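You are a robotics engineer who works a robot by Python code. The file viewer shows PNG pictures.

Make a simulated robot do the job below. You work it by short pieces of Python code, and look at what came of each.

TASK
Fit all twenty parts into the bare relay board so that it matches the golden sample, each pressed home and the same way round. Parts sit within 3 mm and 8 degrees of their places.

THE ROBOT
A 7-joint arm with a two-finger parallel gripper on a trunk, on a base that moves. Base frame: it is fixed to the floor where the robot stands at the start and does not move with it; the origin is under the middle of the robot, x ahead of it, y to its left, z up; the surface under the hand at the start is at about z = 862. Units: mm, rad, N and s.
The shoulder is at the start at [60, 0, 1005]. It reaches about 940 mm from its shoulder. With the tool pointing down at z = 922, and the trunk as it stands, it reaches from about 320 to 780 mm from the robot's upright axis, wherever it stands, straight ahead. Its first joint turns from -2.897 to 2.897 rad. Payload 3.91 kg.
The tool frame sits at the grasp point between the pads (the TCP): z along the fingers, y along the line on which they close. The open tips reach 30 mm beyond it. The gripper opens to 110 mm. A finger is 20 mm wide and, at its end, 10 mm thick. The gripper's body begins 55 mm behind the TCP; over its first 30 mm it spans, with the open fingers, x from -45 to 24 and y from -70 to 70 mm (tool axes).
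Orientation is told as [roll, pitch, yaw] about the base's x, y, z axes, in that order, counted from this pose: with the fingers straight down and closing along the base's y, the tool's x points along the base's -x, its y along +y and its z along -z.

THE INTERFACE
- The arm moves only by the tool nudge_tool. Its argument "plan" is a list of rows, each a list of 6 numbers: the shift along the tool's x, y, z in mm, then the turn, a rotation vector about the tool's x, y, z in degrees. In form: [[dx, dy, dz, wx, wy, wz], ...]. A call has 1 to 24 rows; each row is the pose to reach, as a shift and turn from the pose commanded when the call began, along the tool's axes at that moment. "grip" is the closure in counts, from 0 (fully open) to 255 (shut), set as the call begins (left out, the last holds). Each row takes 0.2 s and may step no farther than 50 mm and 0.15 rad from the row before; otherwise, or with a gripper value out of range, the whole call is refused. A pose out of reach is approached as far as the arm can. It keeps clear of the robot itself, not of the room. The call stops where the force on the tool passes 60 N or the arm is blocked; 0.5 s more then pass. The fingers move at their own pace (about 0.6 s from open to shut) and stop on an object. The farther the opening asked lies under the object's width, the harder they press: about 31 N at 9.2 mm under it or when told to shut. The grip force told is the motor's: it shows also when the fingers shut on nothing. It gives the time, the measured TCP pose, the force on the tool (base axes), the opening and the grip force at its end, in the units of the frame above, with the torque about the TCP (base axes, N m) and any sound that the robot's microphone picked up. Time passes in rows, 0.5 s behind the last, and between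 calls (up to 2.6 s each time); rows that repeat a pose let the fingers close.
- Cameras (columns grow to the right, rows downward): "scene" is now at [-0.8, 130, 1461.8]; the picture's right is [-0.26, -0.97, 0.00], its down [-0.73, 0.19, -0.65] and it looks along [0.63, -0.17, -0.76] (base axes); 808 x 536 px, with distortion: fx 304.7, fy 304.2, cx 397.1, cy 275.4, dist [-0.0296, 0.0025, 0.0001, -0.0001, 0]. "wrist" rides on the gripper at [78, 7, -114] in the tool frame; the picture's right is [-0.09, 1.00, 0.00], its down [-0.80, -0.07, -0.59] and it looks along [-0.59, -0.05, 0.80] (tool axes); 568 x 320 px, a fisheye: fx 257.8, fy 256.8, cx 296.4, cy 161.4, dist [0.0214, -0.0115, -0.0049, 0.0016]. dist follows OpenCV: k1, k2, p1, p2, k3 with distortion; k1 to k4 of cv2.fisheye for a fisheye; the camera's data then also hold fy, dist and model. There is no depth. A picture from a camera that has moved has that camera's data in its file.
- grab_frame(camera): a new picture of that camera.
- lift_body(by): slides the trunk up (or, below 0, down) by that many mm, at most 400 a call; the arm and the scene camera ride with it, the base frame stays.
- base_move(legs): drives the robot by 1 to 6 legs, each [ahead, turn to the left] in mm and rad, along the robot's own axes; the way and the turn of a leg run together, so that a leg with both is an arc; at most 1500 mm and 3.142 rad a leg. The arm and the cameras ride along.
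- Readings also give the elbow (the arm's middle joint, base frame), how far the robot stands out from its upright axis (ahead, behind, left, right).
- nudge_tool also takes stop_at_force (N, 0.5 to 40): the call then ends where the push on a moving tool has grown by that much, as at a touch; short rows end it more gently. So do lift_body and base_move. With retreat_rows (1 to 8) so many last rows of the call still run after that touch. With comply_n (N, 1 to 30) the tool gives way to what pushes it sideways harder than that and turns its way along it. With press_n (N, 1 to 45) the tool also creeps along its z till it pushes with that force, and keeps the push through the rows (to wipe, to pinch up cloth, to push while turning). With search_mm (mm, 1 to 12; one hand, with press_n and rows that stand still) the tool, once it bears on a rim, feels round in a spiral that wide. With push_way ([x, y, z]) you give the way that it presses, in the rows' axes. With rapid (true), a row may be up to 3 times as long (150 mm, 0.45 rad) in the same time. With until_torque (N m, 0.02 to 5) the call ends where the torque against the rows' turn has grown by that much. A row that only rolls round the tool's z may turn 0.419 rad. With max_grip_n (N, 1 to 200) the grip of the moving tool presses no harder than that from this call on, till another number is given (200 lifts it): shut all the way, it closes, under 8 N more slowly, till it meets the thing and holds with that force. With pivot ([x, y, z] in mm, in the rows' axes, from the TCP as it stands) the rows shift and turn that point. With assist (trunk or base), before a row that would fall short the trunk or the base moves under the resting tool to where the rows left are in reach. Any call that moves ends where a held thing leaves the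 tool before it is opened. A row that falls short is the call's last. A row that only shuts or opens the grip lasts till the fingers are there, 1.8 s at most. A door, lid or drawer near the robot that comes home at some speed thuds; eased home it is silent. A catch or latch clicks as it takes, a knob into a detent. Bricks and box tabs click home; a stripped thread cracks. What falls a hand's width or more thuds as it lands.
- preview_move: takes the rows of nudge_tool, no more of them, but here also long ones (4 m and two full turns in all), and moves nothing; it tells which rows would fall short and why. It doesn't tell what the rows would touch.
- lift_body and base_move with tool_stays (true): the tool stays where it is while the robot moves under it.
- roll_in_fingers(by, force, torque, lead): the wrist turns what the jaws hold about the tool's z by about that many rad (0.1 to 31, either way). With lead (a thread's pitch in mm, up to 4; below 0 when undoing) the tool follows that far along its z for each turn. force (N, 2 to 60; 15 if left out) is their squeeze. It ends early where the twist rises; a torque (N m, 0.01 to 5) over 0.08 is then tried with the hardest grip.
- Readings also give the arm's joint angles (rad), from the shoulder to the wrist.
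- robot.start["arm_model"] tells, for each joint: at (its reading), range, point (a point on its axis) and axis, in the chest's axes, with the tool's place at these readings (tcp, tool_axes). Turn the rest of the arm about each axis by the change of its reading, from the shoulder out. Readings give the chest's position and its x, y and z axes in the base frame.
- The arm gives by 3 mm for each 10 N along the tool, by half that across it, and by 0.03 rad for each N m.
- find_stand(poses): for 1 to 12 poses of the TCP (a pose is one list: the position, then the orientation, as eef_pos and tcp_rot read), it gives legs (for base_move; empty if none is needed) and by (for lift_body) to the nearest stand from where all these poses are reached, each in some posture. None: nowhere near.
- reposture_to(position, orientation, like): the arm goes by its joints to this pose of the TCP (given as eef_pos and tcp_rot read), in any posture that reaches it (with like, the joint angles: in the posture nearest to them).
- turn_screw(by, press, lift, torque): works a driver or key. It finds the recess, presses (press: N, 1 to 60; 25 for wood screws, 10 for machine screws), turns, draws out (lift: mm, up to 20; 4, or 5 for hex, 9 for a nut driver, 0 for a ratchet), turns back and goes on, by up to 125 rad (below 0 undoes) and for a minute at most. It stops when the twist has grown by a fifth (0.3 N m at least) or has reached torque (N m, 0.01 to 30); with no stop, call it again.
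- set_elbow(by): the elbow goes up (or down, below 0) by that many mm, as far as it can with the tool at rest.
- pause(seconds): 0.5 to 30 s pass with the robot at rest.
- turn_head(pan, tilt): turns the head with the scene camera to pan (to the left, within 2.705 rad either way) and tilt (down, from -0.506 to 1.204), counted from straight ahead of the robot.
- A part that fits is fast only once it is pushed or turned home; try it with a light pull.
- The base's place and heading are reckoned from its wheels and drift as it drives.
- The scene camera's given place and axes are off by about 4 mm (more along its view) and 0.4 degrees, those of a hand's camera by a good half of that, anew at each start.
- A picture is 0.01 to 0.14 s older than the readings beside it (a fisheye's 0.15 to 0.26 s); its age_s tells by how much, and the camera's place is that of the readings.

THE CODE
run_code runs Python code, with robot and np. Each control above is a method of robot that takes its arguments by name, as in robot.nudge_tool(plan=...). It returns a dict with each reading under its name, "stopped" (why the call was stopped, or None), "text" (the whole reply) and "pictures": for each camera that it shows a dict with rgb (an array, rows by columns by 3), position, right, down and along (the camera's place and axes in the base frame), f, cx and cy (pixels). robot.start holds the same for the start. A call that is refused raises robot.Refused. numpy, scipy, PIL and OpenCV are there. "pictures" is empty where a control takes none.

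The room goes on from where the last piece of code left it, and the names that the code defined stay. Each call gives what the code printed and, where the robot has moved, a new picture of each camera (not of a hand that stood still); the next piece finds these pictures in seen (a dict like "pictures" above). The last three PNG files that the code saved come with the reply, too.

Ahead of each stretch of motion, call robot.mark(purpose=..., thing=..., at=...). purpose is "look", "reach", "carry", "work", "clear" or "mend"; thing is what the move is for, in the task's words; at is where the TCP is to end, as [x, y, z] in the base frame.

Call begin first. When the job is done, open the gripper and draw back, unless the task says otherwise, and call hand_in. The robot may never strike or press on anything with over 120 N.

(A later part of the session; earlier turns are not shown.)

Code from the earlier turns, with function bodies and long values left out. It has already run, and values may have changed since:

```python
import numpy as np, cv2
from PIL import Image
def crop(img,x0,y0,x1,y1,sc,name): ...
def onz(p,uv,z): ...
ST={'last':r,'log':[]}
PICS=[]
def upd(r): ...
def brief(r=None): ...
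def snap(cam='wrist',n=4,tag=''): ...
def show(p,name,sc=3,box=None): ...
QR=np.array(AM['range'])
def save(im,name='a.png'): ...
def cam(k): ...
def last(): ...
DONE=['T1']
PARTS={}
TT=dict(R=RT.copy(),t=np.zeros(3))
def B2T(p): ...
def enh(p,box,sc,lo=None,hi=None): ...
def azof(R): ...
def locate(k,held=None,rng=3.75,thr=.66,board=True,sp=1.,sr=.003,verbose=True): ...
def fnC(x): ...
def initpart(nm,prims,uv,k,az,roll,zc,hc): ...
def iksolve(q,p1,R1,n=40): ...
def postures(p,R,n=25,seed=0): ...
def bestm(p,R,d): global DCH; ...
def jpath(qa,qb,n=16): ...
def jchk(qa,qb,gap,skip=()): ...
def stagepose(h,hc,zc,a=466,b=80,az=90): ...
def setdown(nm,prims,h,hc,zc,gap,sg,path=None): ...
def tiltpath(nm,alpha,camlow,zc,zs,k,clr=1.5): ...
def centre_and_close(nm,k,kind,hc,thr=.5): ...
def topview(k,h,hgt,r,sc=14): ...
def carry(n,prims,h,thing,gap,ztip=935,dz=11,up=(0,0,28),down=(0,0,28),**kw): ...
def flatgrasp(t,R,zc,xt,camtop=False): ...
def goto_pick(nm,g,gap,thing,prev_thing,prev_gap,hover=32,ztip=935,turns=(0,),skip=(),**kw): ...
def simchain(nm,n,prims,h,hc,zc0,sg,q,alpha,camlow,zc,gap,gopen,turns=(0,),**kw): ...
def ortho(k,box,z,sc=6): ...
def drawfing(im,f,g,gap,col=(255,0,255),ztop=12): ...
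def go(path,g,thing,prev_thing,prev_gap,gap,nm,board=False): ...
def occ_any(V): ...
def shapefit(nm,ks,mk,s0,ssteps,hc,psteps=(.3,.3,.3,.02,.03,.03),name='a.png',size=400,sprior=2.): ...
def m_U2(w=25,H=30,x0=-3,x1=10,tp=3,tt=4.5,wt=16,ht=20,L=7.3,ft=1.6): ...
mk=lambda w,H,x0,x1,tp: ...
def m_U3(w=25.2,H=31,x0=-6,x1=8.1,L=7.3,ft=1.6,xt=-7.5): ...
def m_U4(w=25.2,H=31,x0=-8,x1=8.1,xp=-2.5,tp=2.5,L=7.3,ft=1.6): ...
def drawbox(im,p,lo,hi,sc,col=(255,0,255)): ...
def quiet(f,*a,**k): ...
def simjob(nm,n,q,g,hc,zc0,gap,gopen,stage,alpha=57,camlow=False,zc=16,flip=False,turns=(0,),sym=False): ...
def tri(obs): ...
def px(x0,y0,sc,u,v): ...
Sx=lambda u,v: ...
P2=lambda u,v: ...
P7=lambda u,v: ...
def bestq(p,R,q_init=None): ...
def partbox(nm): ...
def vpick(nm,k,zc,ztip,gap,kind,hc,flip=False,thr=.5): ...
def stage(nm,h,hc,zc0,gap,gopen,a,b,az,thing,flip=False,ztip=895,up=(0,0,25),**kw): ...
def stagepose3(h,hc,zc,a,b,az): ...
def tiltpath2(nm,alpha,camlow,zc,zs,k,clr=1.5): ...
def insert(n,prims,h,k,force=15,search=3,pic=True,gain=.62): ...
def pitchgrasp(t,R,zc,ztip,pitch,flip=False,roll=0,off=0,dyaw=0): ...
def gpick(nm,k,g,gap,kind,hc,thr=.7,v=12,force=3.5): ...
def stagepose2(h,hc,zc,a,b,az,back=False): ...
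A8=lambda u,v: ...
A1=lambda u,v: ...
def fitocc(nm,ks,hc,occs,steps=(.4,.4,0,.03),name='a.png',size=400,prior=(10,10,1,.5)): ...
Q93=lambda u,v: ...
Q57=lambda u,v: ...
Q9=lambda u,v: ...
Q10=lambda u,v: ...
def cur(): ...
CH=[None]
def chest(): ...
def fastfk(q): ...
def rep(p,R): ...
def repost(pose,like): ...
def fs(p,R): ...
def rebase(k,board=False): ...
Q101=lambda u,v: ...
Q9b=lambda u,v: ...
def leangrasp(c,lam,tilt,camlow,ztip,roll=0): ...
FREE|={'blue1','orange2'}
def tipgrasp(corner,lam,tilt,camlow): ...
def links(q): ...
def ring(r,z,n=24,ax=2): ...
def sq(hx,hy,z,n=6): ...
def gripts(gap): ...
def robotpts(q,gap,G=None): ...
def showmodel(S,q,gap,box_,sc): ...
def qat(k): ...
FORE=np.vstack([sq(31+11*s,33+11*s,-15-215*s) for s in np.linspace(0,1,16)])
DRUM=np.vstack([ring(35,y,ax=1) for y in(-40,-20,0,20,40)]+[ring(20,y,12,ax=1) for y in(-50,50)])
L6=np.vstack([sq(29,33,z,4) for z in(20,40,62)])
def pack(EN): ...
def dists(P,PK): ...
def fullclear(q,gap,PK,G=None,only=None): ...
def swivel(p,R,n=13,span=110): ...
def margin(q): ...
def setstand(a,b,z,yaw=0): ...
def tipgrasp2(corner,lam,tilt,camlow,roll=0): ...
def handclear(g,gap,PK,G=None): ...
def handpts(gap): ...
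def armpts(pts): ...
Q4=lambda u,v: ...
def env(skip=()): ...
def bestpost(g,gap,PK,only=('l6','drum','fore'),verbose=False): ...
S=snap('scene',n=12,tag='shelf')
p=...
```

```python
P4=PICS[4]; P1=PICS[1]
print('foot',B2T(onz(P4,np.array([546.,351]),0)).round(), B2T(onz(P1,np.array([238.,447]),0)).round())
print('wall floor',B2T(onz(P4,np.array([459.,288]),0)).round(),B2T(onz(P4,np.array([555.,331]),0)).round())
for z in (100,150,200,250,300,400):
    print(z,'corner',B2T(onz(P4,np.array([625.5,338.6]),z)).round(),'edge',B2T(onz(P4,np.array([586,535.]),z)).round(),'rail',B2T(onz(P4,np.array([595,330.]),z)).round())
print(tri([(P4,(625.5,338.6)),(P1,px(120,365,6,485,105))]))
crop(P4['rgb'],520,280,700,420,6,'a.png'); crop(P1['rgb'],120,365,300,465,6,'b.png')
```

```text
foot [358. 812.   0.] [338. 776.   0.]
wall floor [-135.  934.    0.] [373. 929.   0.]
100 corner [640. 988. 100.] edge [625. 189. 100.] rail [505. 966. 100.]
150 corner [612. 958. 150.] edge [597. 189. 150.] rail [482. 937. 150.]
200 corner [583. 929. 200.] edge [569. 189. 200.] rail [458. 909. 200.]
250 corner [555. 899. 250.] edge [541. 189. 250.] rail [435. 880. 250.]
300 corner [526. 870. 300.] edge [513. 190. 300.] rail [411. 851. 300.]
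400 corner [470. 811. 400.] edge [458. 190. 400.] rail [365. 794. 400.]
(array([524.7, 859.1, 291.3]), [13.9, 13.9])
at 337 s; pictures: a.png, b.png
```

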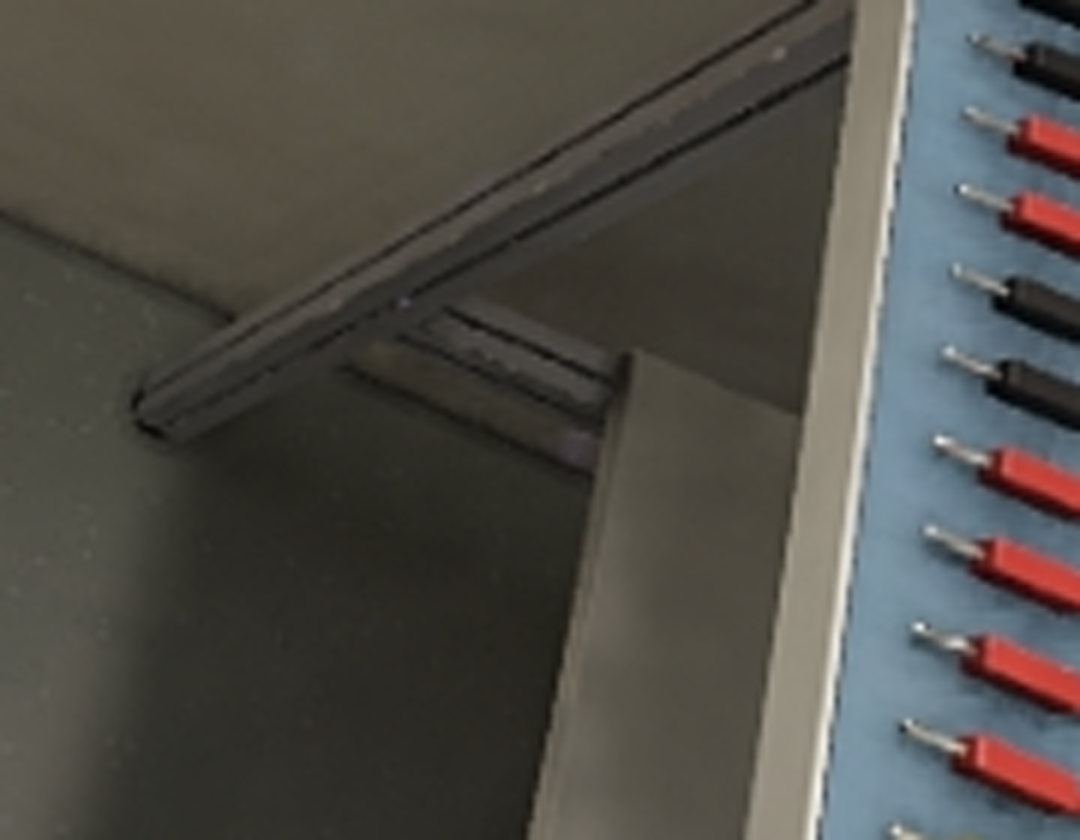

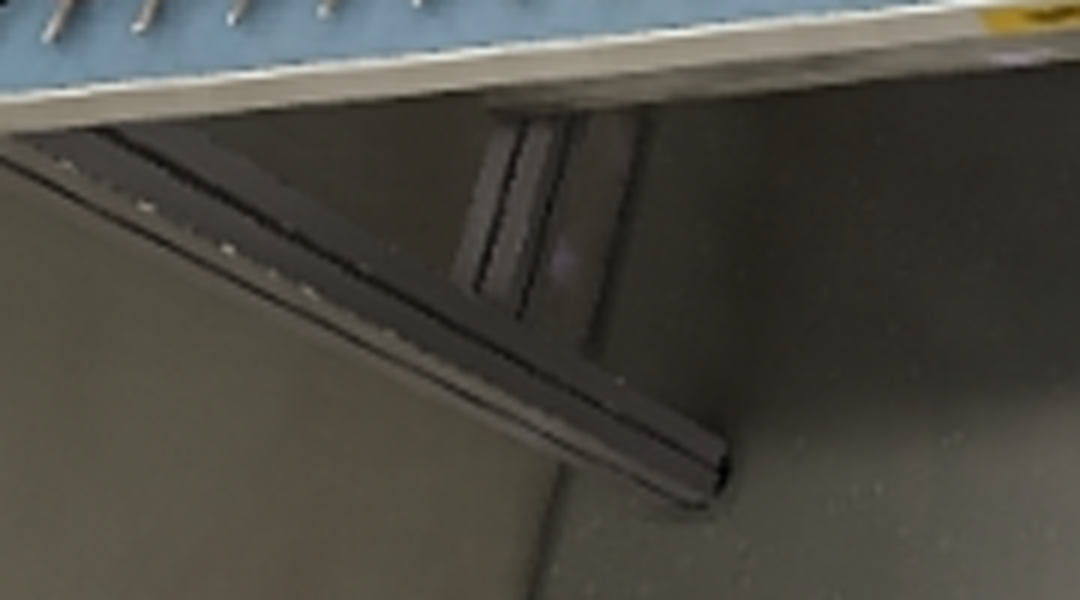

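```python
show(PICS[104],'a.png',3); show(PICS[105],'b.png',3); show(PICS[115],'c.png',3)
for e in env(): 
    if e[0] not in DONE: print(e[0],np.round(e[1]),np.round(e[2]),'' if np.allclose(e[3],np.eye(3)) else np.round(e[3],2).tolist())
print({k:(B2T(v['t']).round(1),round(np.rad2deg(azof(v['R'])),1)) for k,v in PARTS.items()}, FREE)
```

```text
table [604. 202. 825.] [328. 602.  25.] 
board [ 402. -186.  858.] [ 98. 136.   8.] 
foam [438.  81. 856.] [146. 118.   6.] 
rightwall [   0. -452. 1250.] [1000.   48. 1250.] 
leads [418. 518. 854.] [128. 272.   4.] 
gT1 [710. -62. 998.] [13. 16. 12.] [[0.77, -0.0, -0.64], [0.0, 1.0, -0.0], [0.64, 0.0, 0.77]]
gC1 [ 708. -114. 1001.] [11. 11. 16.] [[0.77, -0.0, -0.64], [0.0, 1.0, -0.0], [0.64, 0.0, 0.77]]
gU1 [ 708. -166. 1000.] [ 9. 12. 15.] [[0.77, -0.0, -0.64], [0.0, 1.0, -0.0], [0.64, 0.0, 0.77]]
gC2 [ 708. -218. 1001.] [11. 11. 16.] [[0.77, -0.0, -0.64], [0.0, 1.0, -0.0], [0.64, 0.0, 0.77]]
gU2 [ 708. -270. 1000.] [ 9. 12. 15.] [[0.77, -0.0, -0.64], [0.0, 1.0, -0.0], [0.64, 0.0, 0.77]]
gL1 [674. -62. 972.] [ 6. 14. 16.] [[0.77, -0.0, -0.64], [0.0, 1.0, -0.0], [0.64, 0.0, 0.77]]
gC3 [ 676. -114.  969.] [ 8.  8. 12.] [[0.77, -0.0, -0.64], [0.0, 1.0, -0.0], [0.64, 0.0, 0.77]]
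gB1 [ 679. -166.  966.] [11. 11.  8.] [[0.77, -0.0, -0.64], [0.0, 1.0, -0.0], [0.64, 0.0, 0.77]]
gC4 [ 676. -218.  969.] [ 8.  8. 12.] [[0.77, -0.0, -0.64], [0.0, 1.0, -0.0], [0.64, 0.0, 0.77]]
gL2 [ 674. -270.  972.] [ 6. 14. 16.] [[0.77, -0.0, -0.64], [0.0, 1.0, -0.0], [0.64, 0.0, 0.77]]
gK1 [641. -62. 940.] [ 6. 14. 12.] [[0.77, -0.0, -0.64], [0.0, 1.0, -0.0], [0.64, 0.0, 0.77]]
gK2 [ 641. -114.  940.] [ 6. 14. 12.] [[0.77, -0.0, -0.64], [0.0, 1.0, -0.0], [0.64, 0.0, 0.77]]
gC5 [ 641. -166.  940.] [ 8.  8. 12.] [[0.77, -0.0, -0.64], [0.0, 1.0, -0.0], [0.64, 0.0, 0.77]]
gK3 [ 641. -218.  940.] [ 6. 14. 12.] [[0.77, -0.0, -0.64], [0.0, 1.0, -0.0], [0.64, 0.0, 0.77]]
gK4 [ 641. -270.  940.] [ 6. 14. 12.] [[0.77, -0.0, -0.64], [0.0, 1.0, -0.0], [0.64, 0.0, 0.77]]
gX1 [608. -62. 910.] [ 7. 12. 10.] [[0.77, -0.0, -0.64], [0.0, 1.0, -0.0], [0.64, 0.0, 0.77]]
gX2 [ 608. -114.  910.] [ 7.  8. 10.] [[0.77, -0.0, -0.64], [0.0, 1.0, -0.0], [0.64, 0.0, 0.77]]
gX3 [ 608. -166.  910.] [ 7. 12. 10.] [[0.77, -0.0, -0.64], [0.0, 1.0, -0.0], [0.64, 0.0, 0.77]]
gX4 [ 608. -218.  910.] [ 7. 12. 10.] [[0.77, -0.0, -0.64], [0.0, 1.0, -0.0], [0.64, 0.0, 0.77]]
gX5 [ 608. -270.  910.] [ 7.  8. 10.] [[0.77, -0.0, -0.64], [0.0, 1.0, -0.0], [0.64, 0.0, 0.77]]
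fixture [598. 528. 872.] [ 42. 262.  22.] 
tabs [642. 260. 854.] [58. 10.  4.] 
green1 [381. 170. 869.] [ 7. 12. 13.] [[0.0, 1.0, 0.04], [0.0, 0.04, -1.0], [-1.0, 0.0, -0.0]]
orange2 [751. 375. 857.] [ 7.  9. 13.] [[0.0, -0.99, 0.11], [0.0, 0.11, 0.99], [-1.0, 0.0, 0.0]]
purple3 [437. 113. 870.] [ 8.  8. 16.] [[0.12, 0.99, -0.0], [-0.0, -0.0, -1.0], [-0.99, 0.12, 0.0]]
blue1 [436. 168. 869.] [ 6. 14. 16.] [[-0.0, -1.0, -0.02], [0.0, 0.02, -1.0], [1.0, -0.0, 0.0]]
purple2 [383. 113. 870.] [ 8.  8. 16.] [[-0.15, 0.99, 0.01], [-0.0, 0.01, -1.0], [-0.99, -0.15, 0.0]]
blue2 [ 722. -142.  856.] [ 6. 14. 16.] [[-0.0, -0.04, 1.0], [0.0, -1.0, -0.04], [1.0, 0.0, 0.0]]
green2 [489. 169. 869.] [ 7. 12. 13.] [[-0.0, 1.0, 0.01], [-0.0, 0.01, -1.0], [-1.0, -0.0, 0.0]]
golden [ 687. -166.  953.] [119. 136.   8.] [[0.77, -0.0, -0.64], [0.0, 1.0, -0.0], [0.64, 0.0, 0.77]]
backwall [ 966.  150. 1250.] [  34.  750. 1250.] 
stand [611. -59. 862.] [29.  5. 12.] 
stand [670. -59. 888.] [30.  5. 38.] 
stand [715. -59. 912.] [15.  5. 62.] 
stand [748. -59. 925.] [18.  5. 75.] 
stand [ 611. -284.  862.] [29.  6. 12.] 
stand [ 670. -284.  888.] [30.  6. 38.] 
stand [ 715. -284.  912.] [15.  6. 62.] 
stand [ 748. -284.  925.] [18.  6. 75.] 
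gtab [675. -43. 854.] [15. 13.  4.] 
chart [ 838.  511. 1102.] [  3. 205. 147.] [[0.87, 0.0, 0.5], [0.0, 1.0, 0.0], [-0.5, 0.0, 0.87]]
support [854. 380. 920.] [78.  4. 70.] 
support [891. 380. 990.] [ 41.   4. 140.] 
unit [687. 530. 893.] [ 45. 260.  43.] 
{'green1': (array([380.3, 176.4, 869.2]), np.float64(-87.7)), 'purple2': (array([382.7, 121.4, 869.9]), np.float64(-89.6)), 'hs1': (array([465.2, 182.2, 870.1]), np.float64(-89.9)), 'toroid1': (array([473.3, 114.3, 869.8]), np.float64(100.3)), 'black1': (array([467. ,  65.1, 873.3]), np.float64(90.8)), 'orange1': (array([ 573. , -179. ,  857.3]), np.float64(-136.6)), 'purple1': (array([546.6, -64.3, 858. ]), np.float64(96.2)), 'black2': (array([302.9, 217.3, 854.2]), np.float64(-79.7)), 'purple3': (array([436.8, 121.5, 869.9]), np.float64(-90.1)), 'green2': (array([489.4, 174.9, 869.2]), np.float64(-89.4)), 'red1': (array([466.9, 161.5, 868.6]), np.float64(-89.5)), 'toroid2': (array([406.4, 368.2, 859.3]), np.float64(-47.5)), 'hs2': (array([418. , 446.7, 861.1]), np.float64(-102.7)), 'orange2': (array([750.3, 368.8, 857. ]), np.float64(83.6)), 'blue1': (array([436.3, 176.3, 868.6]), np.float64(-91.1)), 'blue2': (array([ 713.3, -142. ,  856.3]), np.float64(-2.2))} {'green1', 'orange2', 'purple3', 'blue1', 'purple2', 'blue2', 'green2'}
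at 337 s; pictures: a.png, b.png, c.png
```

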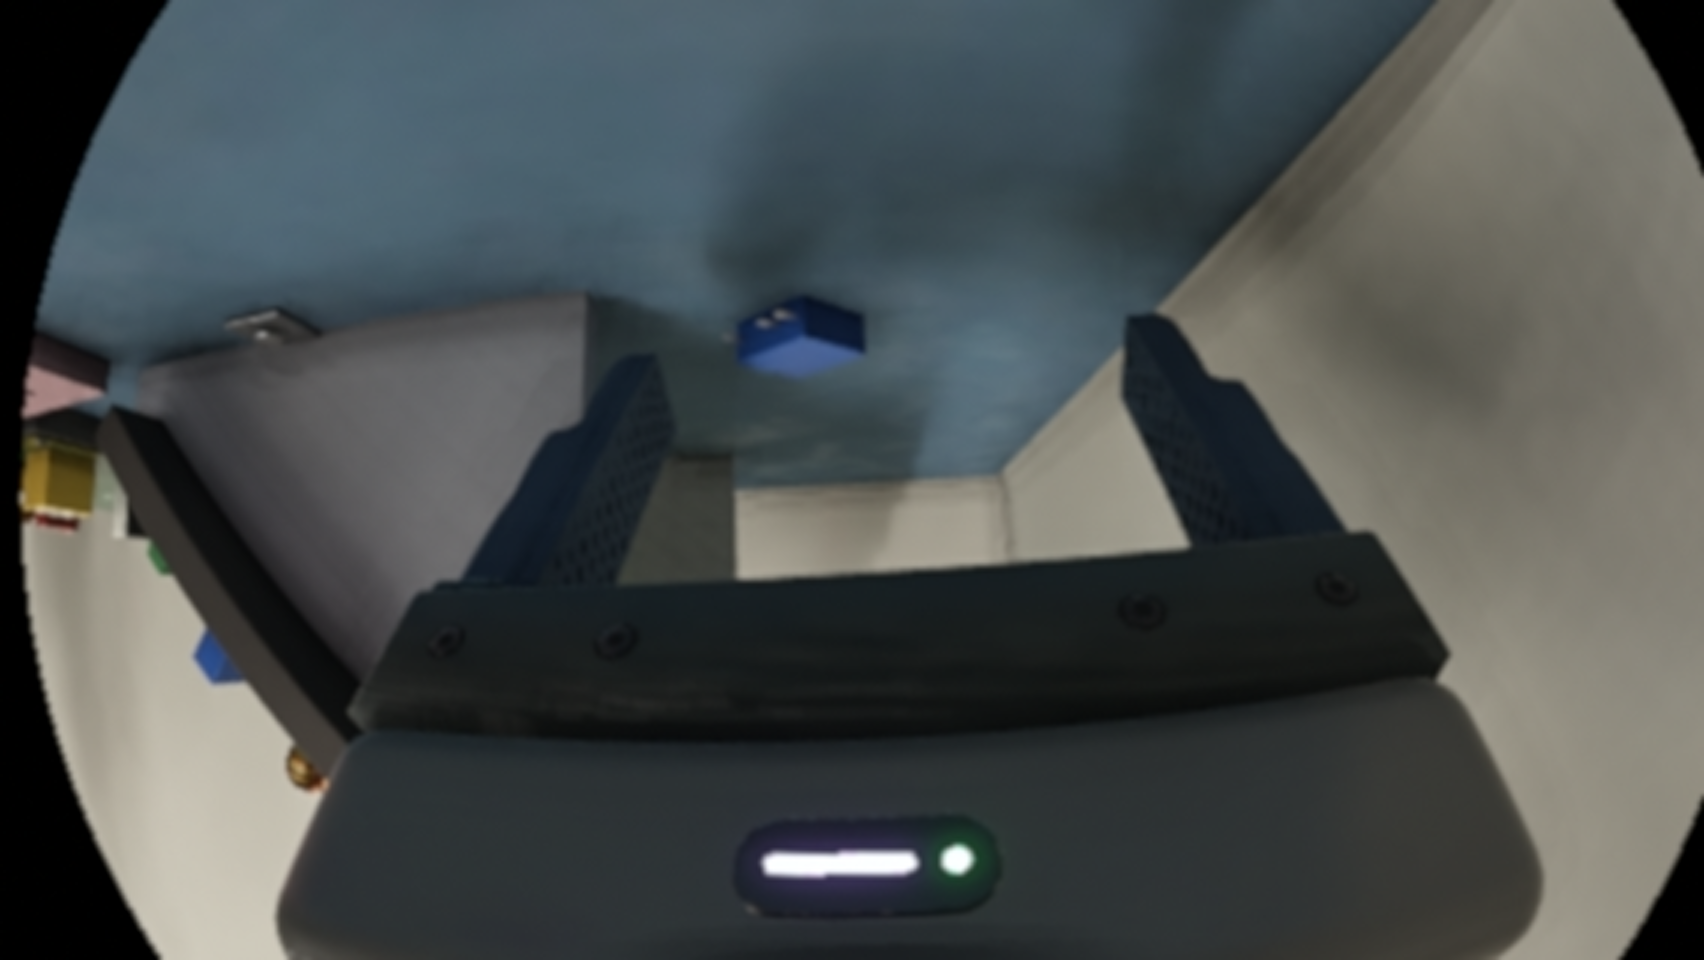

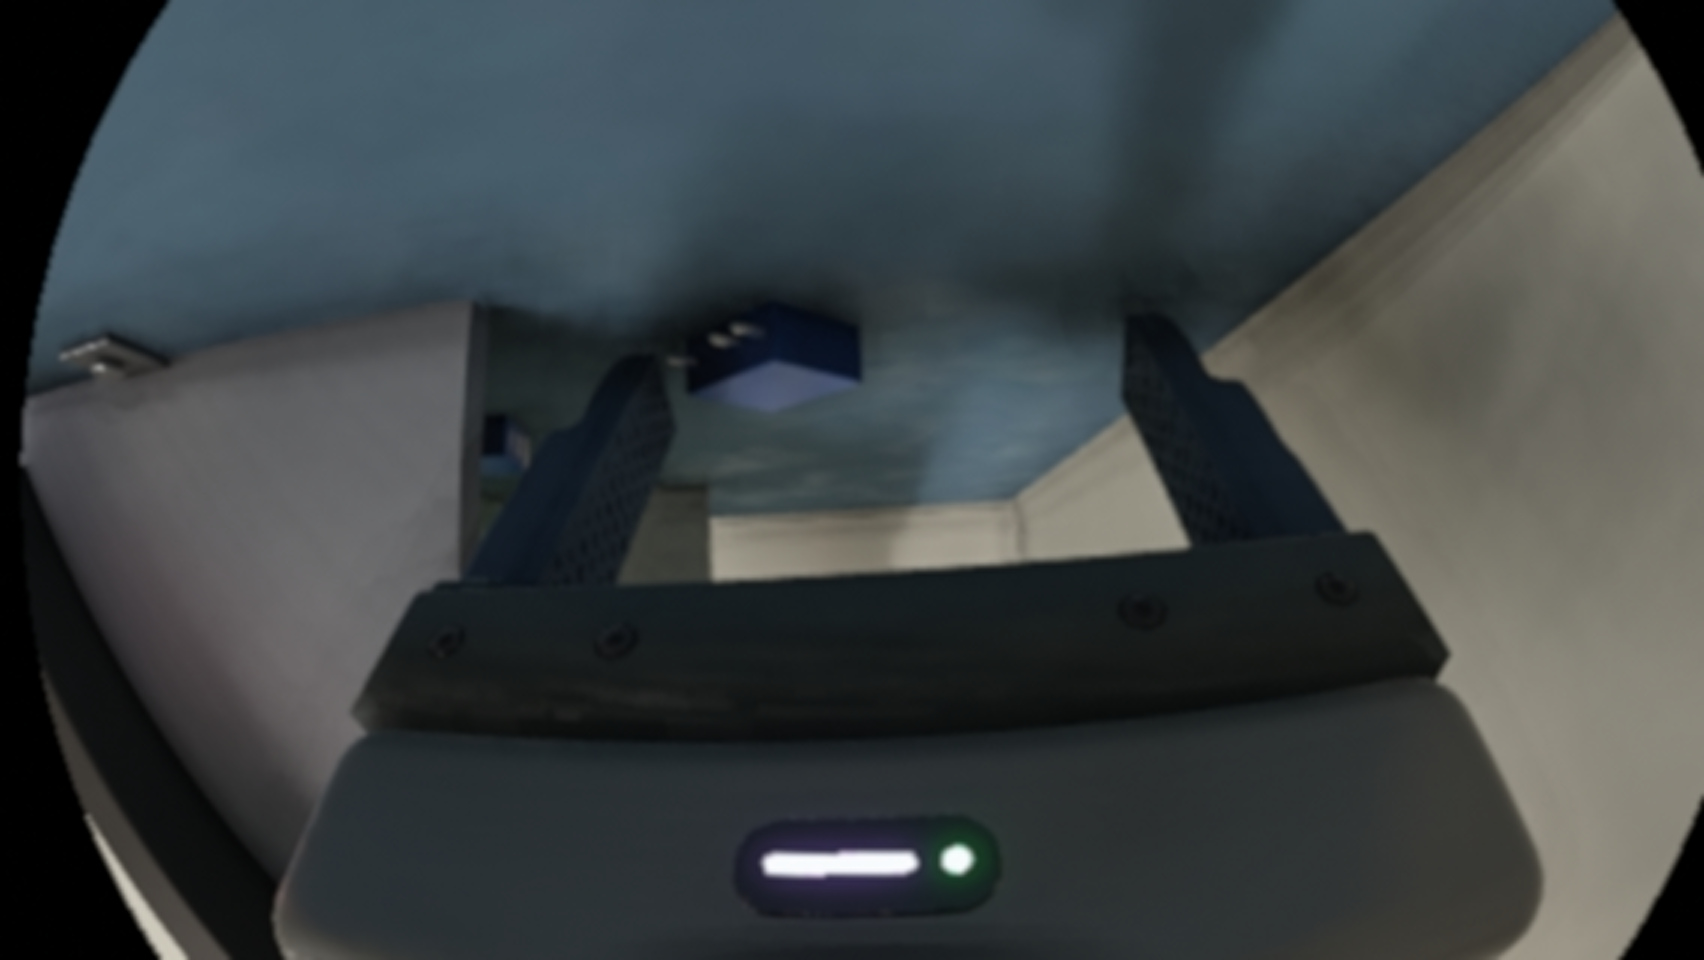

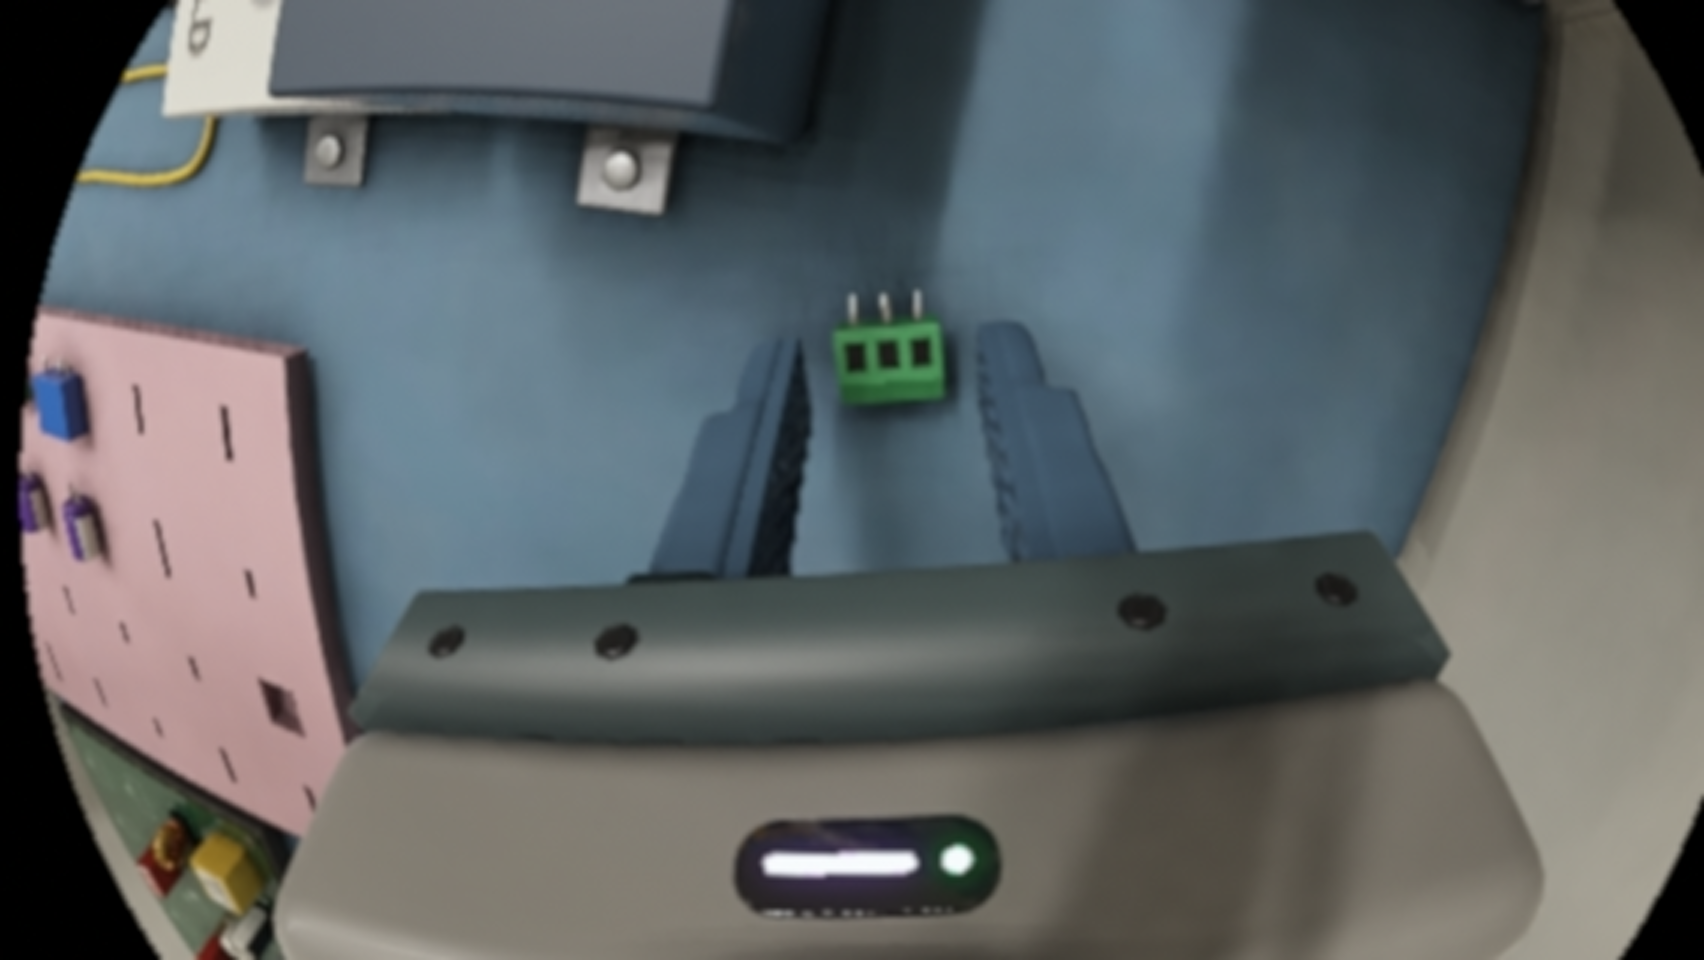

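```python
PKg=pack(env(('blue2',)))
import time
t0=time.time()
for a in (165,175,185):
    setstand(a,6.5,1160)
    for tilt in (38,42,46):
        for lam in (-5,5):
            g=tipgrasp2([731,-142,852],lam,tilt,True)
            hc_=handclear(g,40,PKg)[:2]
            bp=bestpost(g,40,PKg)
            print(a,tilt,lam,'hand',hc_,'arm',bp)
CH[0]=None
print(time.time()-t0)
print(QR)
```

```text
165 38 -5 hand [(16.6, 'wrist', 'golden'), (18.5, 'body', 'golden')] arm (23.7, (23.7, 'l6', 'golden'), np.float64(0.39), array([ 0.52,  1.33,  0.59,  1.03, -0.6 ,  1.62, -2.98]))
165 38 5 hand [(16.6, 'wrist', 'golden'), (18.5, 'body', 'golden')] arm (22.0, (22.0, 'l6', 'golden'), np.float64(0.4), array([ 0.49,  1.32,  0.58,  1.07, -0.68,  1.61, -3.09]))
165 42 -5 hand [(19.3, 'cam', 'backwall'), (25.0, 'body', 'stand')] arm (15.3, (15.3, 'drum', 'backwall'), np.float64(0.29), array([ 0.49,  1.38,  0.59,  0.93, -0.6 ,  1.72, -3.01]))
165 42 5 hand [(18.0, 'cam', 'backwall'), (18.6, 'body', 'stand')] arm (11.7, (11.7, 'drum', 'backwall'), np.float64(0.3), array([ 0.46,  1.37,  0.58,  0.97, -0.68,  1.71, -3.11]))
165 46 -5 hand [(15.1, 'cam', 'backwall'), (26.2, 'body', 'stand')] arm (3.0, (3.0, 'drum', 'backwall'), np.float64(0.18), array([ 0.45,  1.44,  0.58,  0.81, -0.6 ,  1.83, -3.04]))
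165 46 5 hand [(13.9, 'cam', 'backwall'), (18.6, 'body', 'stand')] arm (0.2, (0.2, 'drum', 'backwall'), np.float64(0.2), array([ 0.42,  1.42,  0.57,  0.86, -0.68,  1.81,  3.14]))
175 38 -5 hand [(16.6, 'wrist', 'golden'), (18.5, 'body', 'golden')] arm (23.3, (23.3, 'l6', 'golden'), np.float64(0.42), array([ 0.54,  1.31,  0.59,  1.1 , -0.6 ,  1.59, -2.97]))
175 38 5 hand [(16.6, 'wrist', 'golden'), (18.5, 'body', 'golden')] arm (21.5, (21.5, 'l6', 'golden'), np.float64(0.43), array([ 0.51,  1.29,  0.59,  1.13, -0.68,  1.58, -3.07]))
175 42 -5 hand [(19.3, 'cam', 'backwall'), (25.0, 'body', 'stand')] arm (14.8, (14.8, 'drum', 'backwall'), np.float64(0.32), array([ 0.51,  1.36,  0.59,  1.  , -0.6 ,  1.69, -2.99]))
175 42 5 hand [(18.0, 'cam', 'backwall'), (18.6, 'body', 'stand')] arm (11.1, (11.1, 'drum', 'backwall'), np.float64(0.33), array([ 0.48,  1.34,  0.58,  1.04, -0.68,  1.68, -3.09]))
175 46 -5 hand [(15.1, 'cam', 'backwall'), (26.2, 'body', 'stand')] arm (3.4, (3.4, 'drum', 'backwall'), np.float64(0.21), array([ 0.48,  1.42,  0.59,  0.89, -0.6 ,  1.79, -3.01]))
175 46 5 hand [(13.9, 'cam', 'backwall'), (18.6, 'body', 'stand')] arm (-0.5, (-0.5, 'drum', 'backwall'), np.float64(0.23), array([ 0.45,  1.39,  0.58,  0.94, -0.69,  1.78, -3.12]))
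185 38 -5 hand [(16.6, 'wrist', 'golden'), (18.5, 'body', 'golden')] arm (22.9, (22.9, 'l6', 'golden'), np.float64(0.45), array([ 0.55,  1.29,  0.59,  1.15, -0.6 ,  1.56, -2.96]))
185 38 5 hand [(16.6, 'wrist', 'golden'), (18.5, 'body', 'golden')] arm (21.0, (21.0, 'l6', 'golden'), np.float64(0.45), array([ 0.53,  1.27,  0.59,  1.19, -0.68,  1.55, -3.05]))
185 42 -5 hand [(19.3, 'cam', 'backwall'), (25.0, 'body', 'stand')] arm (14.3, (14.3, 'drum', 'backwall'), np.float64(0.35), array([ 0.53,  1.34,  0.59,  1.06, -0.6 ,  1.66, -2.97]))
185 42 5 hand [(18.0, 'cam', 'backwall'), (18.6, 'body', 'stand')] arm (10.6, (10.6, 'drum', 'backwall'), np.float64(0.36), array([ 0.5 ,  1.32,  0.59,  1.1 , -0.69,  1.65, -3.07]))
185 46 -5 hand [(15.1, 'cam', 'backwall'), (26.2, 'body', 'stand')] arm (2.9, (2.9, 'drum', 'backwall'), np.float64(0.25), array([ 0.5 ,  1.39,  0.6 ,  0.97, -0.61,  1.76, -2.99]))
185 46 5 hand [(13.9, 'cam', 'backwall'), (18.6, 'body', 'stand')] arm (-1.0, (-1.0, 'drum', 'backwall'), np.float64(0.26), array([ 0.47,  1.37,  0.59,  1.01, -0.69,  1.75, -3.09]))
3.185410976409912
[[-2.862  2.862]
 [-1.466  2.059]
 [-2.566  2.566]
 [ 0.035  2.566]
 [-2.862  2.862]
 [-2.007  2.007]
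 [-3.002  3.002]]
at 337 s; pictures: none, as the robot has not moved
```

```python
setstand(170,6.5,1160)
for lam in (-10,0,10):
    g=tipgrasp2([731,-142,852],lam,39.5,True)
    print('lam',lam,handclear(g,40,PKg)[:3])
    for q in swivel(*g,n=17,span=100):
        cl=fullclear(q,40,PKg,only=('l6','drum','fore'))
        pts=links(q)[2]
        if cl[0][0]>0: print('   ',q.round(2),cl[:2],'elbow',B2T(pts[3]).round())
CH[0]=None
print(L6.min(0),L6.max(0),DRUM.min(0),DRUM.max(0),FORE.min(0),FORE.max(0))
```

```text
lam -10 [(19.9, 'body', 'golden'), (20.3, 'wrist', 'golden'), (23.6, 'cam', 'backwall')]
    [-0.2   1.59 -1.22  1.02  1.01  1.83  2.53] [(4.9, 'fore', 'golden'), (8.8, 'drum', 'backwall')] elbow [ 609.   47. 1139.]
    [-0.17  1.53 -1.1   1.02  0.9   1.78  2.57] [(9.1, 'drum', 'backwall'), (12.4, 'fore', 'golden')] elbow [ 610.   39. 1158.]
    [-0.15  1.48 -0.99  1.02  0.8   1.73  2.61] [(9.5, 'drum', 'backwall'), (15.6, 'l6', 'golden')] elbow [ 611.   31. 1172.]
    [-0.12  1.45 -0.91  1.02  0.73  1.7   2.65] [(9.8, 'drum', 'backwall'), (15.9, 'l6', 'golden')] elbow [ 611.   23. 1183.]
    [ 0.5   1.32  0.52  1.02 -0.5   1.62 -2.96] [(23.7, 'fore', 'golden'), (24.2, 'drum', 'backwall')] elbow [ 569. -159. 1221.]
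    [ 0.53  1.34  0.59  1.02 -0.56  1.64 -2.93] [(21.8, 'fore', 'golden'), (25.2, 'drum', 'backwall')] elbow [ 566. -167. 1216.]
    [ 0.56  1.36  0.67  1.02 -0.63  1.66 -2.9 ] [(18.9, 'fore', 'golden'), (25.0, 'drum', 'backwall')] elbow [ 562. -176. 1209.]
    [ 0.6   1.39  0.75  1.02 -0.7   1.69 -2.86] [(15.6, 'fore', 'golden'), (23.9, 'drum', 'backwall')] elbow [ 558. -185. 1201.]
    [ 0.63  1.43  0.85  1.02 -0.78  1.72 -2.82] [(12.2, 'fore', 'golden'), (22.8, 'drum', 'backwall')] elbow [ 554. -194. 1190.]
    [ 0.67  1.47  0.97  1.02 -0.88  1.77 -2.78] [(9.0, 'fore', 'golden'), (21.5, 'drum', 'backwall')] elbow [ 548. -204. 1176.]
    [ 0.71  1.55  1.13  1.02 -1.03  1.84 -2.72] [(0.6, 'fore', 'golden'), (20.0, 'drum', 'backwall')] elbow [ 541. -215. 1153.]
lam 0 [(21.1, 'wrist', 'golden'), (22.0, 'body', 'stand'), (22.4, 'cam', 'backwall')]
    [-0.25  1.58 -1.21  1.04  0.92  1.76  2.4 ] [(5.9, 'fore', 'golden'), (7.6, 'drum', 'backwall')] elbow [ 607.   64. 1143.]
    [-0.22  1.53 -1.09  1.04  0.82  1.71  2.44] [(8.0, 'drum', 'backwall'), (12.5, 'fore', 'golden')] elbow [ 609.   57. 1160.]
    [-0.2   1.48 -1.    1.04  0.73  1.67  2.48] [(8.5, 'drum', 'backwall'), (16.9, 'fore', 'golden')] elbow [ 609.   49. 1174.]
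    [-0.17  1.45 -0.92  1.04  0.66  1.64  2.52] [(9.0, 'drum', 'backwall'), (17.9, 'l6', 'golden')] elbow [ 609.   41. 1185.]
    [-0.15  1.42 -0.85  1.04  0.6   1.62  2.55] [(9.4, 'drum', 'backwall'), (18.2, 'l6', 'golden')] elbow [ 609.   35. 1193.]
    [ 0.5   1.33  0.59  1.04 -0.64  1.64 -3.04] [(20.3, 'drum', 'backwall'), (27.2, 'fore', 'golden')] elbow [ 570. -156. 1220.]
    [ 0.54  1.36  0.68  1.04 -0.72  1.67 -3.  ] [(19.3, 'drum', 'backwall'), (24.2, 'fore', 'golden')] elbow [ 567. -166. 1212.]
    [ 0.57  1.39  0.77  1.04 -0.79  1.7  -2.96] [(18.2, 'drum', 'backwall'), (21.2, 'fore', 'golden')] elbow [ 562. -176. 1202.]
    [ 0.61  1.43  0.87  1.04 -0.88  1.74 -2.92] [(17.2, 'drum', 'backwall'), (17.3, 'fore', 'golden')] elbow [ 558. -187. 1191.]
    [ 0.65  1.48  0.99  1.04 -0.99  1.8  -2.88] [(10.3, 'fore', 'golden'), (16.2, 'drum', 'backwall')] elbow [ 552. -198. 1175.]
    [ 0.69  1.56  1.16  1.04 -1.14  1.89 -2.83] [(1.9, 'fore', 'golden'), (14.9, 'drum', 'backwall')] elbow [ 545. -209. 1150.]
lam 10 [(14.6, 'body', 'stand'), (19.9, 'body', 'golden'), (20.3, 'wrist', 'golden')]
    [-0.32  1.63 -1.31  1.09  0.95  1.73  2.23] [(2.1, 'fore', 'golden'), (10.2, 'drum', 'backwall')] elbow [ 601.   91. 1127.]
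    [-0.3   1.56 -1.18  1.09  0.84  1.67  2.27] [(8.3, 'fore', 'golden'), (10.8, 'drum', 'backwall')] elbow [ 604.   85. 1149.]
    [-0.27  1.51 -1.08  1.09  0.74  1.63  2.32] [(11.4, 'drum', 'backwall'), (12.7, 'fore', 'golden')] elbow [ 605.   77. 1165.]
    [-0.25  1.47 -0.99  1.09  0.66  1.59  2.36] [(12.0, 'drum', 'backwall'), (16.5, 'l6', 'golden')] elbow [ 606.   69. 1179.]
    [-0.22  1.43 -0.92  1.09  0.59  1.57  2.4 ] [(12.7, 'drum', 'backwall'), (16.9, 'l6', 'golden')] elbow [ 607.   61. 1189.]
    [-0.2   1.41 -0.85  1.09  0.53  1.55  2.43] [(13.2, 'drum', 'backwall'), (17.3, 'l6', 'golden')] elbow [ 607.   54. 1198.]
    [ 0.47  1.31  0.58  1.09 -0.72  1.62 -3.14] [(19.0, 'drum', 'backwall'), (24.8, 'l6', 'golden')] elbow [ 574. -146. 1227.]
    [ 0.51  1.34  0.68  1.09 -0.8   1.65 -3.1 ] [(18.0, 'drum', 'backwall'), (22.8, 'fore', 'golden')] elbow [ 570. -158. 1218.]
    [ 0.56  1.38  0.78  1.09 -0.89  1.7  -3.06] [(17.1, 'drum', 'backwall'), (20.0, 'fore', 'golden')] elbow [ 565. -170. 1207.]
    [ 0.6   1.42  0.9   1.09 -0.99  1.75 -3.02] [(16.1, 'drum', 'backwall'), (16.7, 'fore', 'golden')] elbow [ 560. -183. 1192.]
    [ 0.64  1.48  1.03  1.09 -1.1   1.82 -2.98] [(11.9, 'fore', 'golden'), (15.3, 'drum', 'backwall')] elbow [ 554. -194. 1174.]
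    [ 0.68  1.57  1.2   1.09 -1.26  1.92 -2.94] [(3.1, 'fore', 'golden'), (14.4, 'drum', 'backwall')] elbow [ 547. -206. 1146.]
[-29. -33.  20.] [29. 33. 62.] [-35. -50. -35.] [35. 50. 35.] [ -42.  -44. -230.] [ 42.  44. -15.]
at 337 s; pictures: none, as the robot has not moved
```

```python
p,R=cur()
robot.mark(purpose='clear',thing='green terminal block (laid on the foam)',at=list(map(float,p+[0,0,155])))
r=upd(robot.lift_body(by=155)); brief(r); print(r['chest position'],r['trunk travel left (down, up)'] if 'trunk travel left (down, up)' in r else r['text'])
p=snap('scene',tag='raised'); show(p,'a.png',2)
```

```text
t 339.2 pos [505.8, 88.2, 1049.3] rot [-0.003, 0.317, -1.709] F [0.6, 0.1, -0.1] T [0.02, -0.03, 0.03] gap 33.5 gf 0.1 stop None
   q [-0.902, 0.33, -0.738, 2.321, 0.88, 0.716, 1.047] elbow [277.7, 72.6, 1510.8]
[88.4, -6.2, 1160.9] [-606.0, 4.0]
pic 122 scene raised
at 339 s; pictures: scene, wrist, a.png
```

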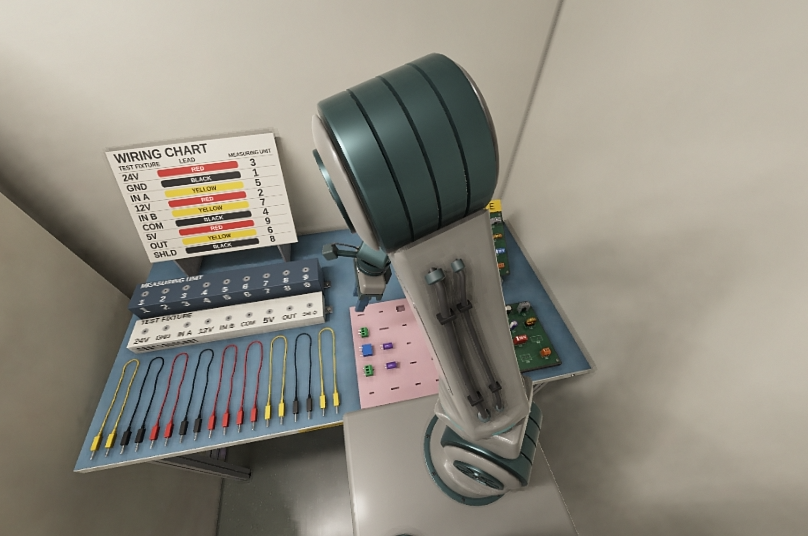

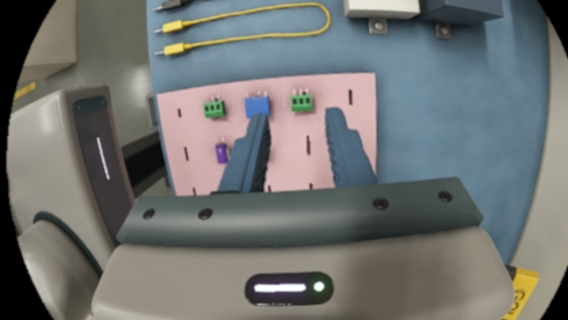

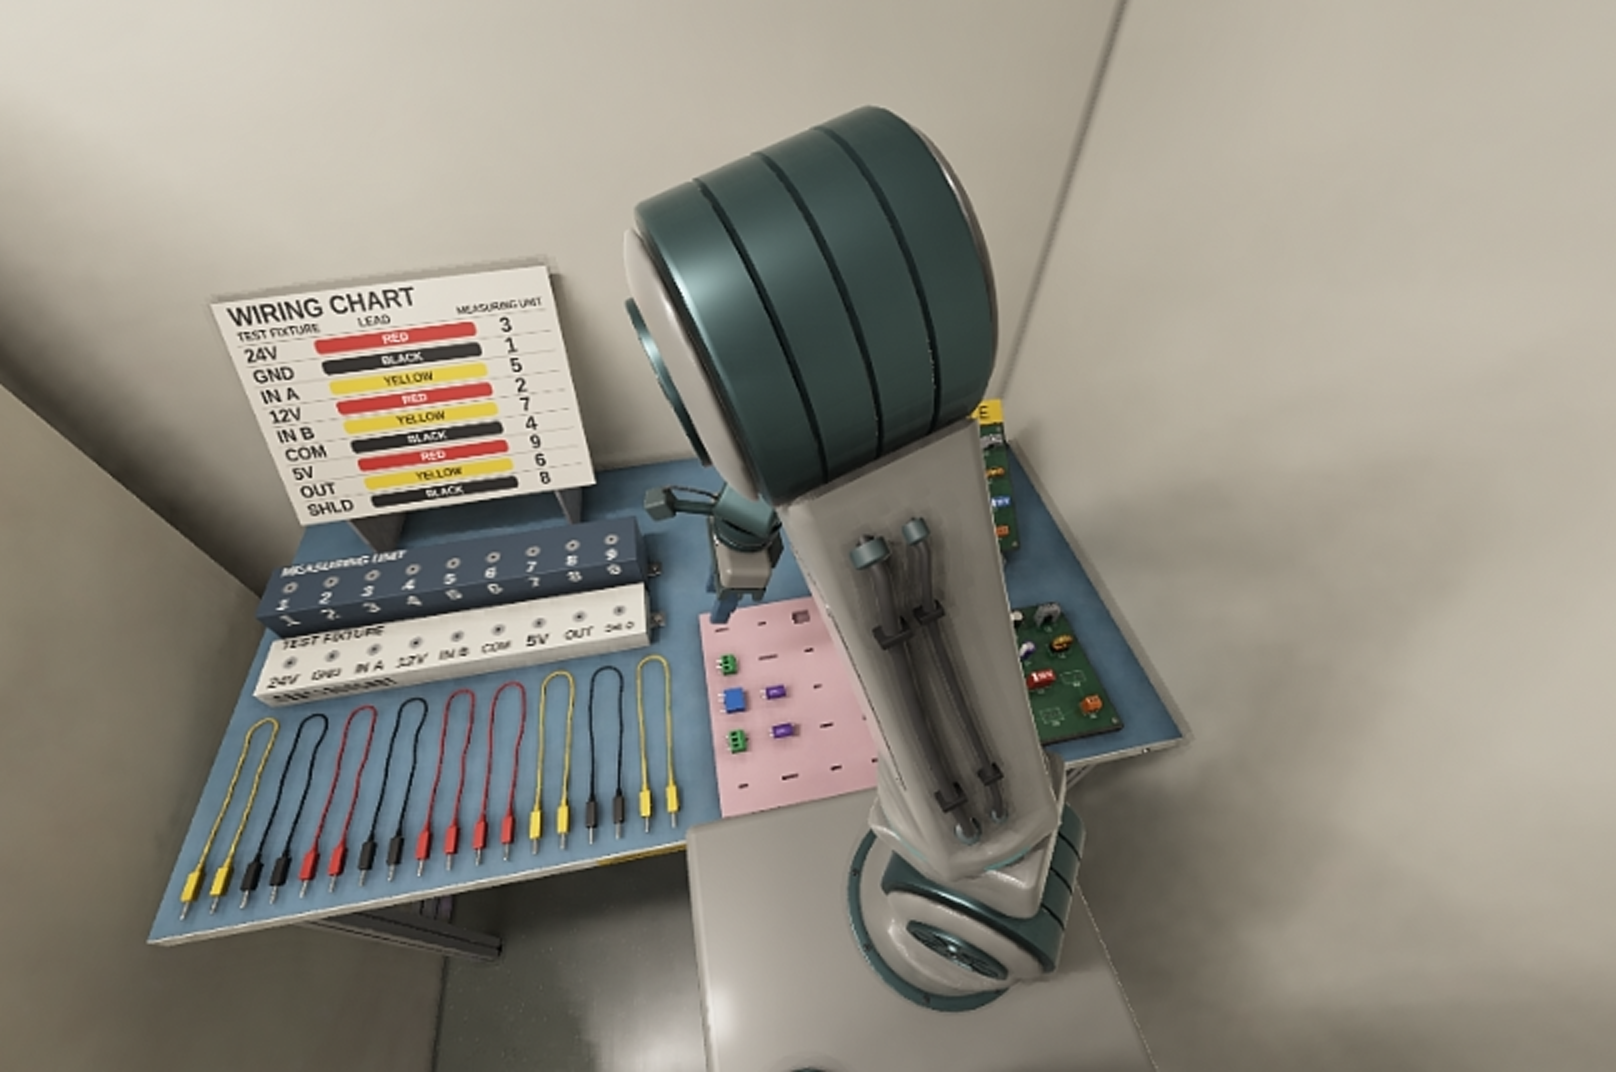

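```python
p=snap('wrist',n=8,tag='raised'); k=last(); locate(k,board=False)
crop(p['rgb'],0,40,220,300,5,'a.png')
im=Image.open('a.png'); print(im.size)
P=cam(k); print(B2T(P['position']), B2T(chest()[0]))
```

```text
pic 123 wrist raised
pnp 123 3 [ 0.13  -0.252 -0.283] [-0.384 -0.482  0.918] rms 0.12 | slots 3 
(1100, 1300)
[ 496.107  193.67  1179.99 ] [  89.181    5.38  1160.9  ]
at 339 s; pictures: a.png
```

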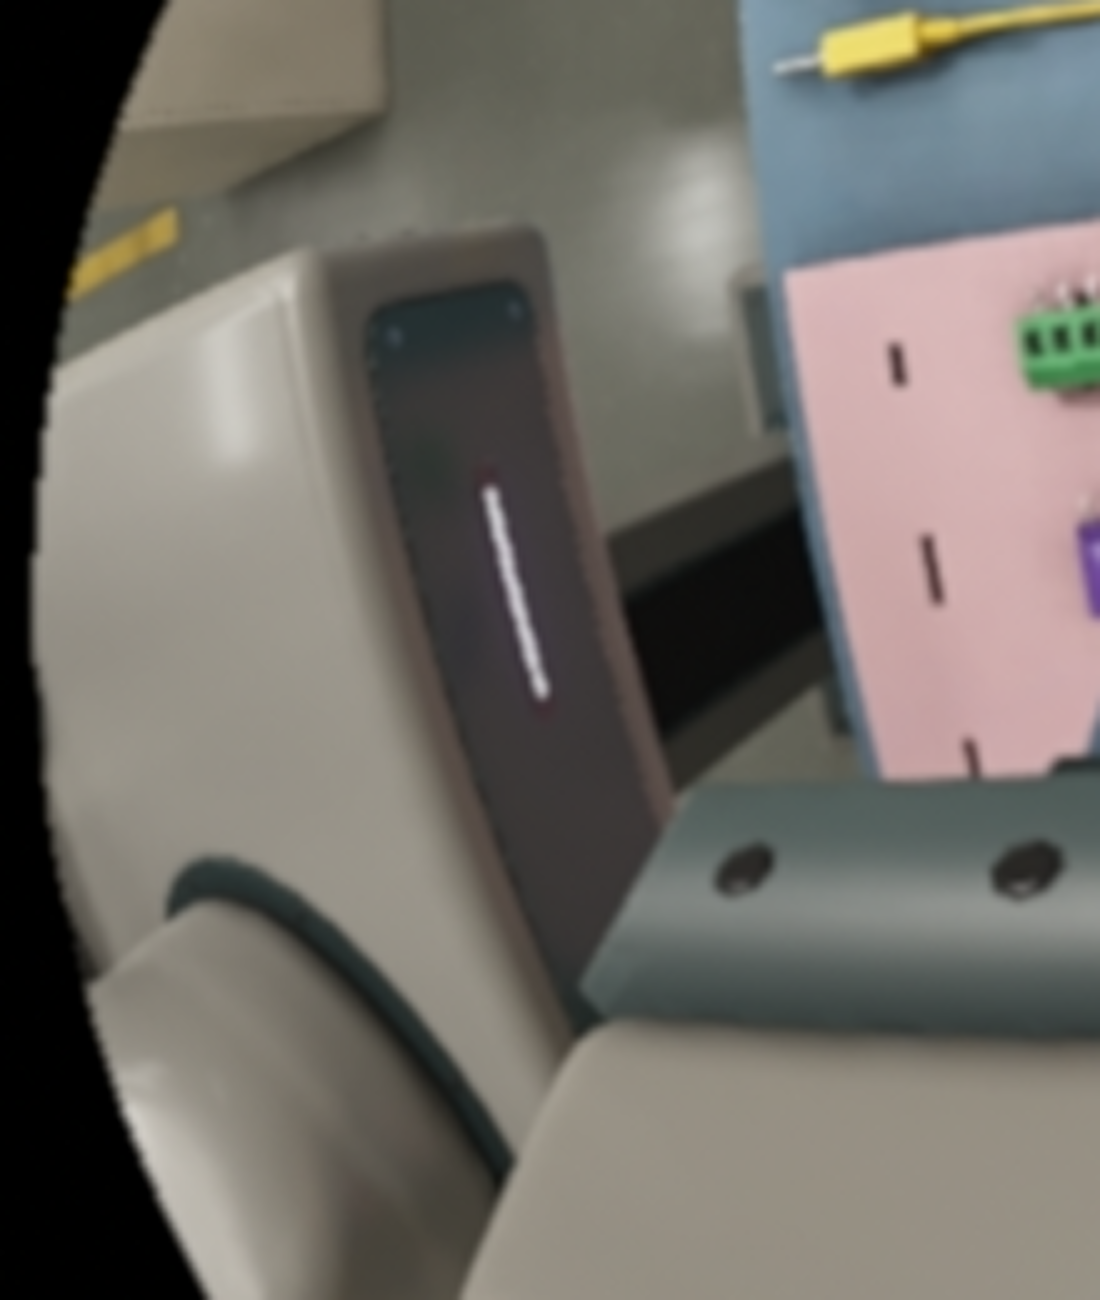

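```python
p,R=cur()
robot.mark(purpose='reach',thing='blue relay under the golden sample',at=list(map(float,p+TT['R']@[80,0,0])))
r=upd(robot.base_move(legs=[[80,0]])); brief(r); print(r['chest position'])
p=snap(n=6,tag='after base move 2'); rebase(last())
p=snap('scene',tag='closer'); show(p,'a.png',2)
```

```text
t 340.7 pos [583.6, 78.3, 1048.7] rot [-0.003, 0.317, -1.709] F [0.1, 0.3, -0.1] T [0.02, -0.03, 0.04] gap 33.5 gf 0.2 stop None
   q [-0.904, 0.328, -0.74, 2.32, 0.876, 0.717, 1.052] elbow [352.7, 61.1, 1510.6]
[165.8, -15.5, 1161.1]
pic 124 wrist after base move 2
pnp 124 2 [ 0.803 -1.124  2.934] [-1.603 -0.312 -0.993] rms 0.18 | slots 2 
pnp 124 2 [-0.111 -0.407  0.284] [-0.82   0.254 -0.082] rms 0.32 | slots 2 
W 0.13 [ 1.378 -1.575  0.   ] chest [ 167.92     6.467 1161.1  ]
pic 125 scene closer
at 341 s; pictures: scene, wrist, a.png
```

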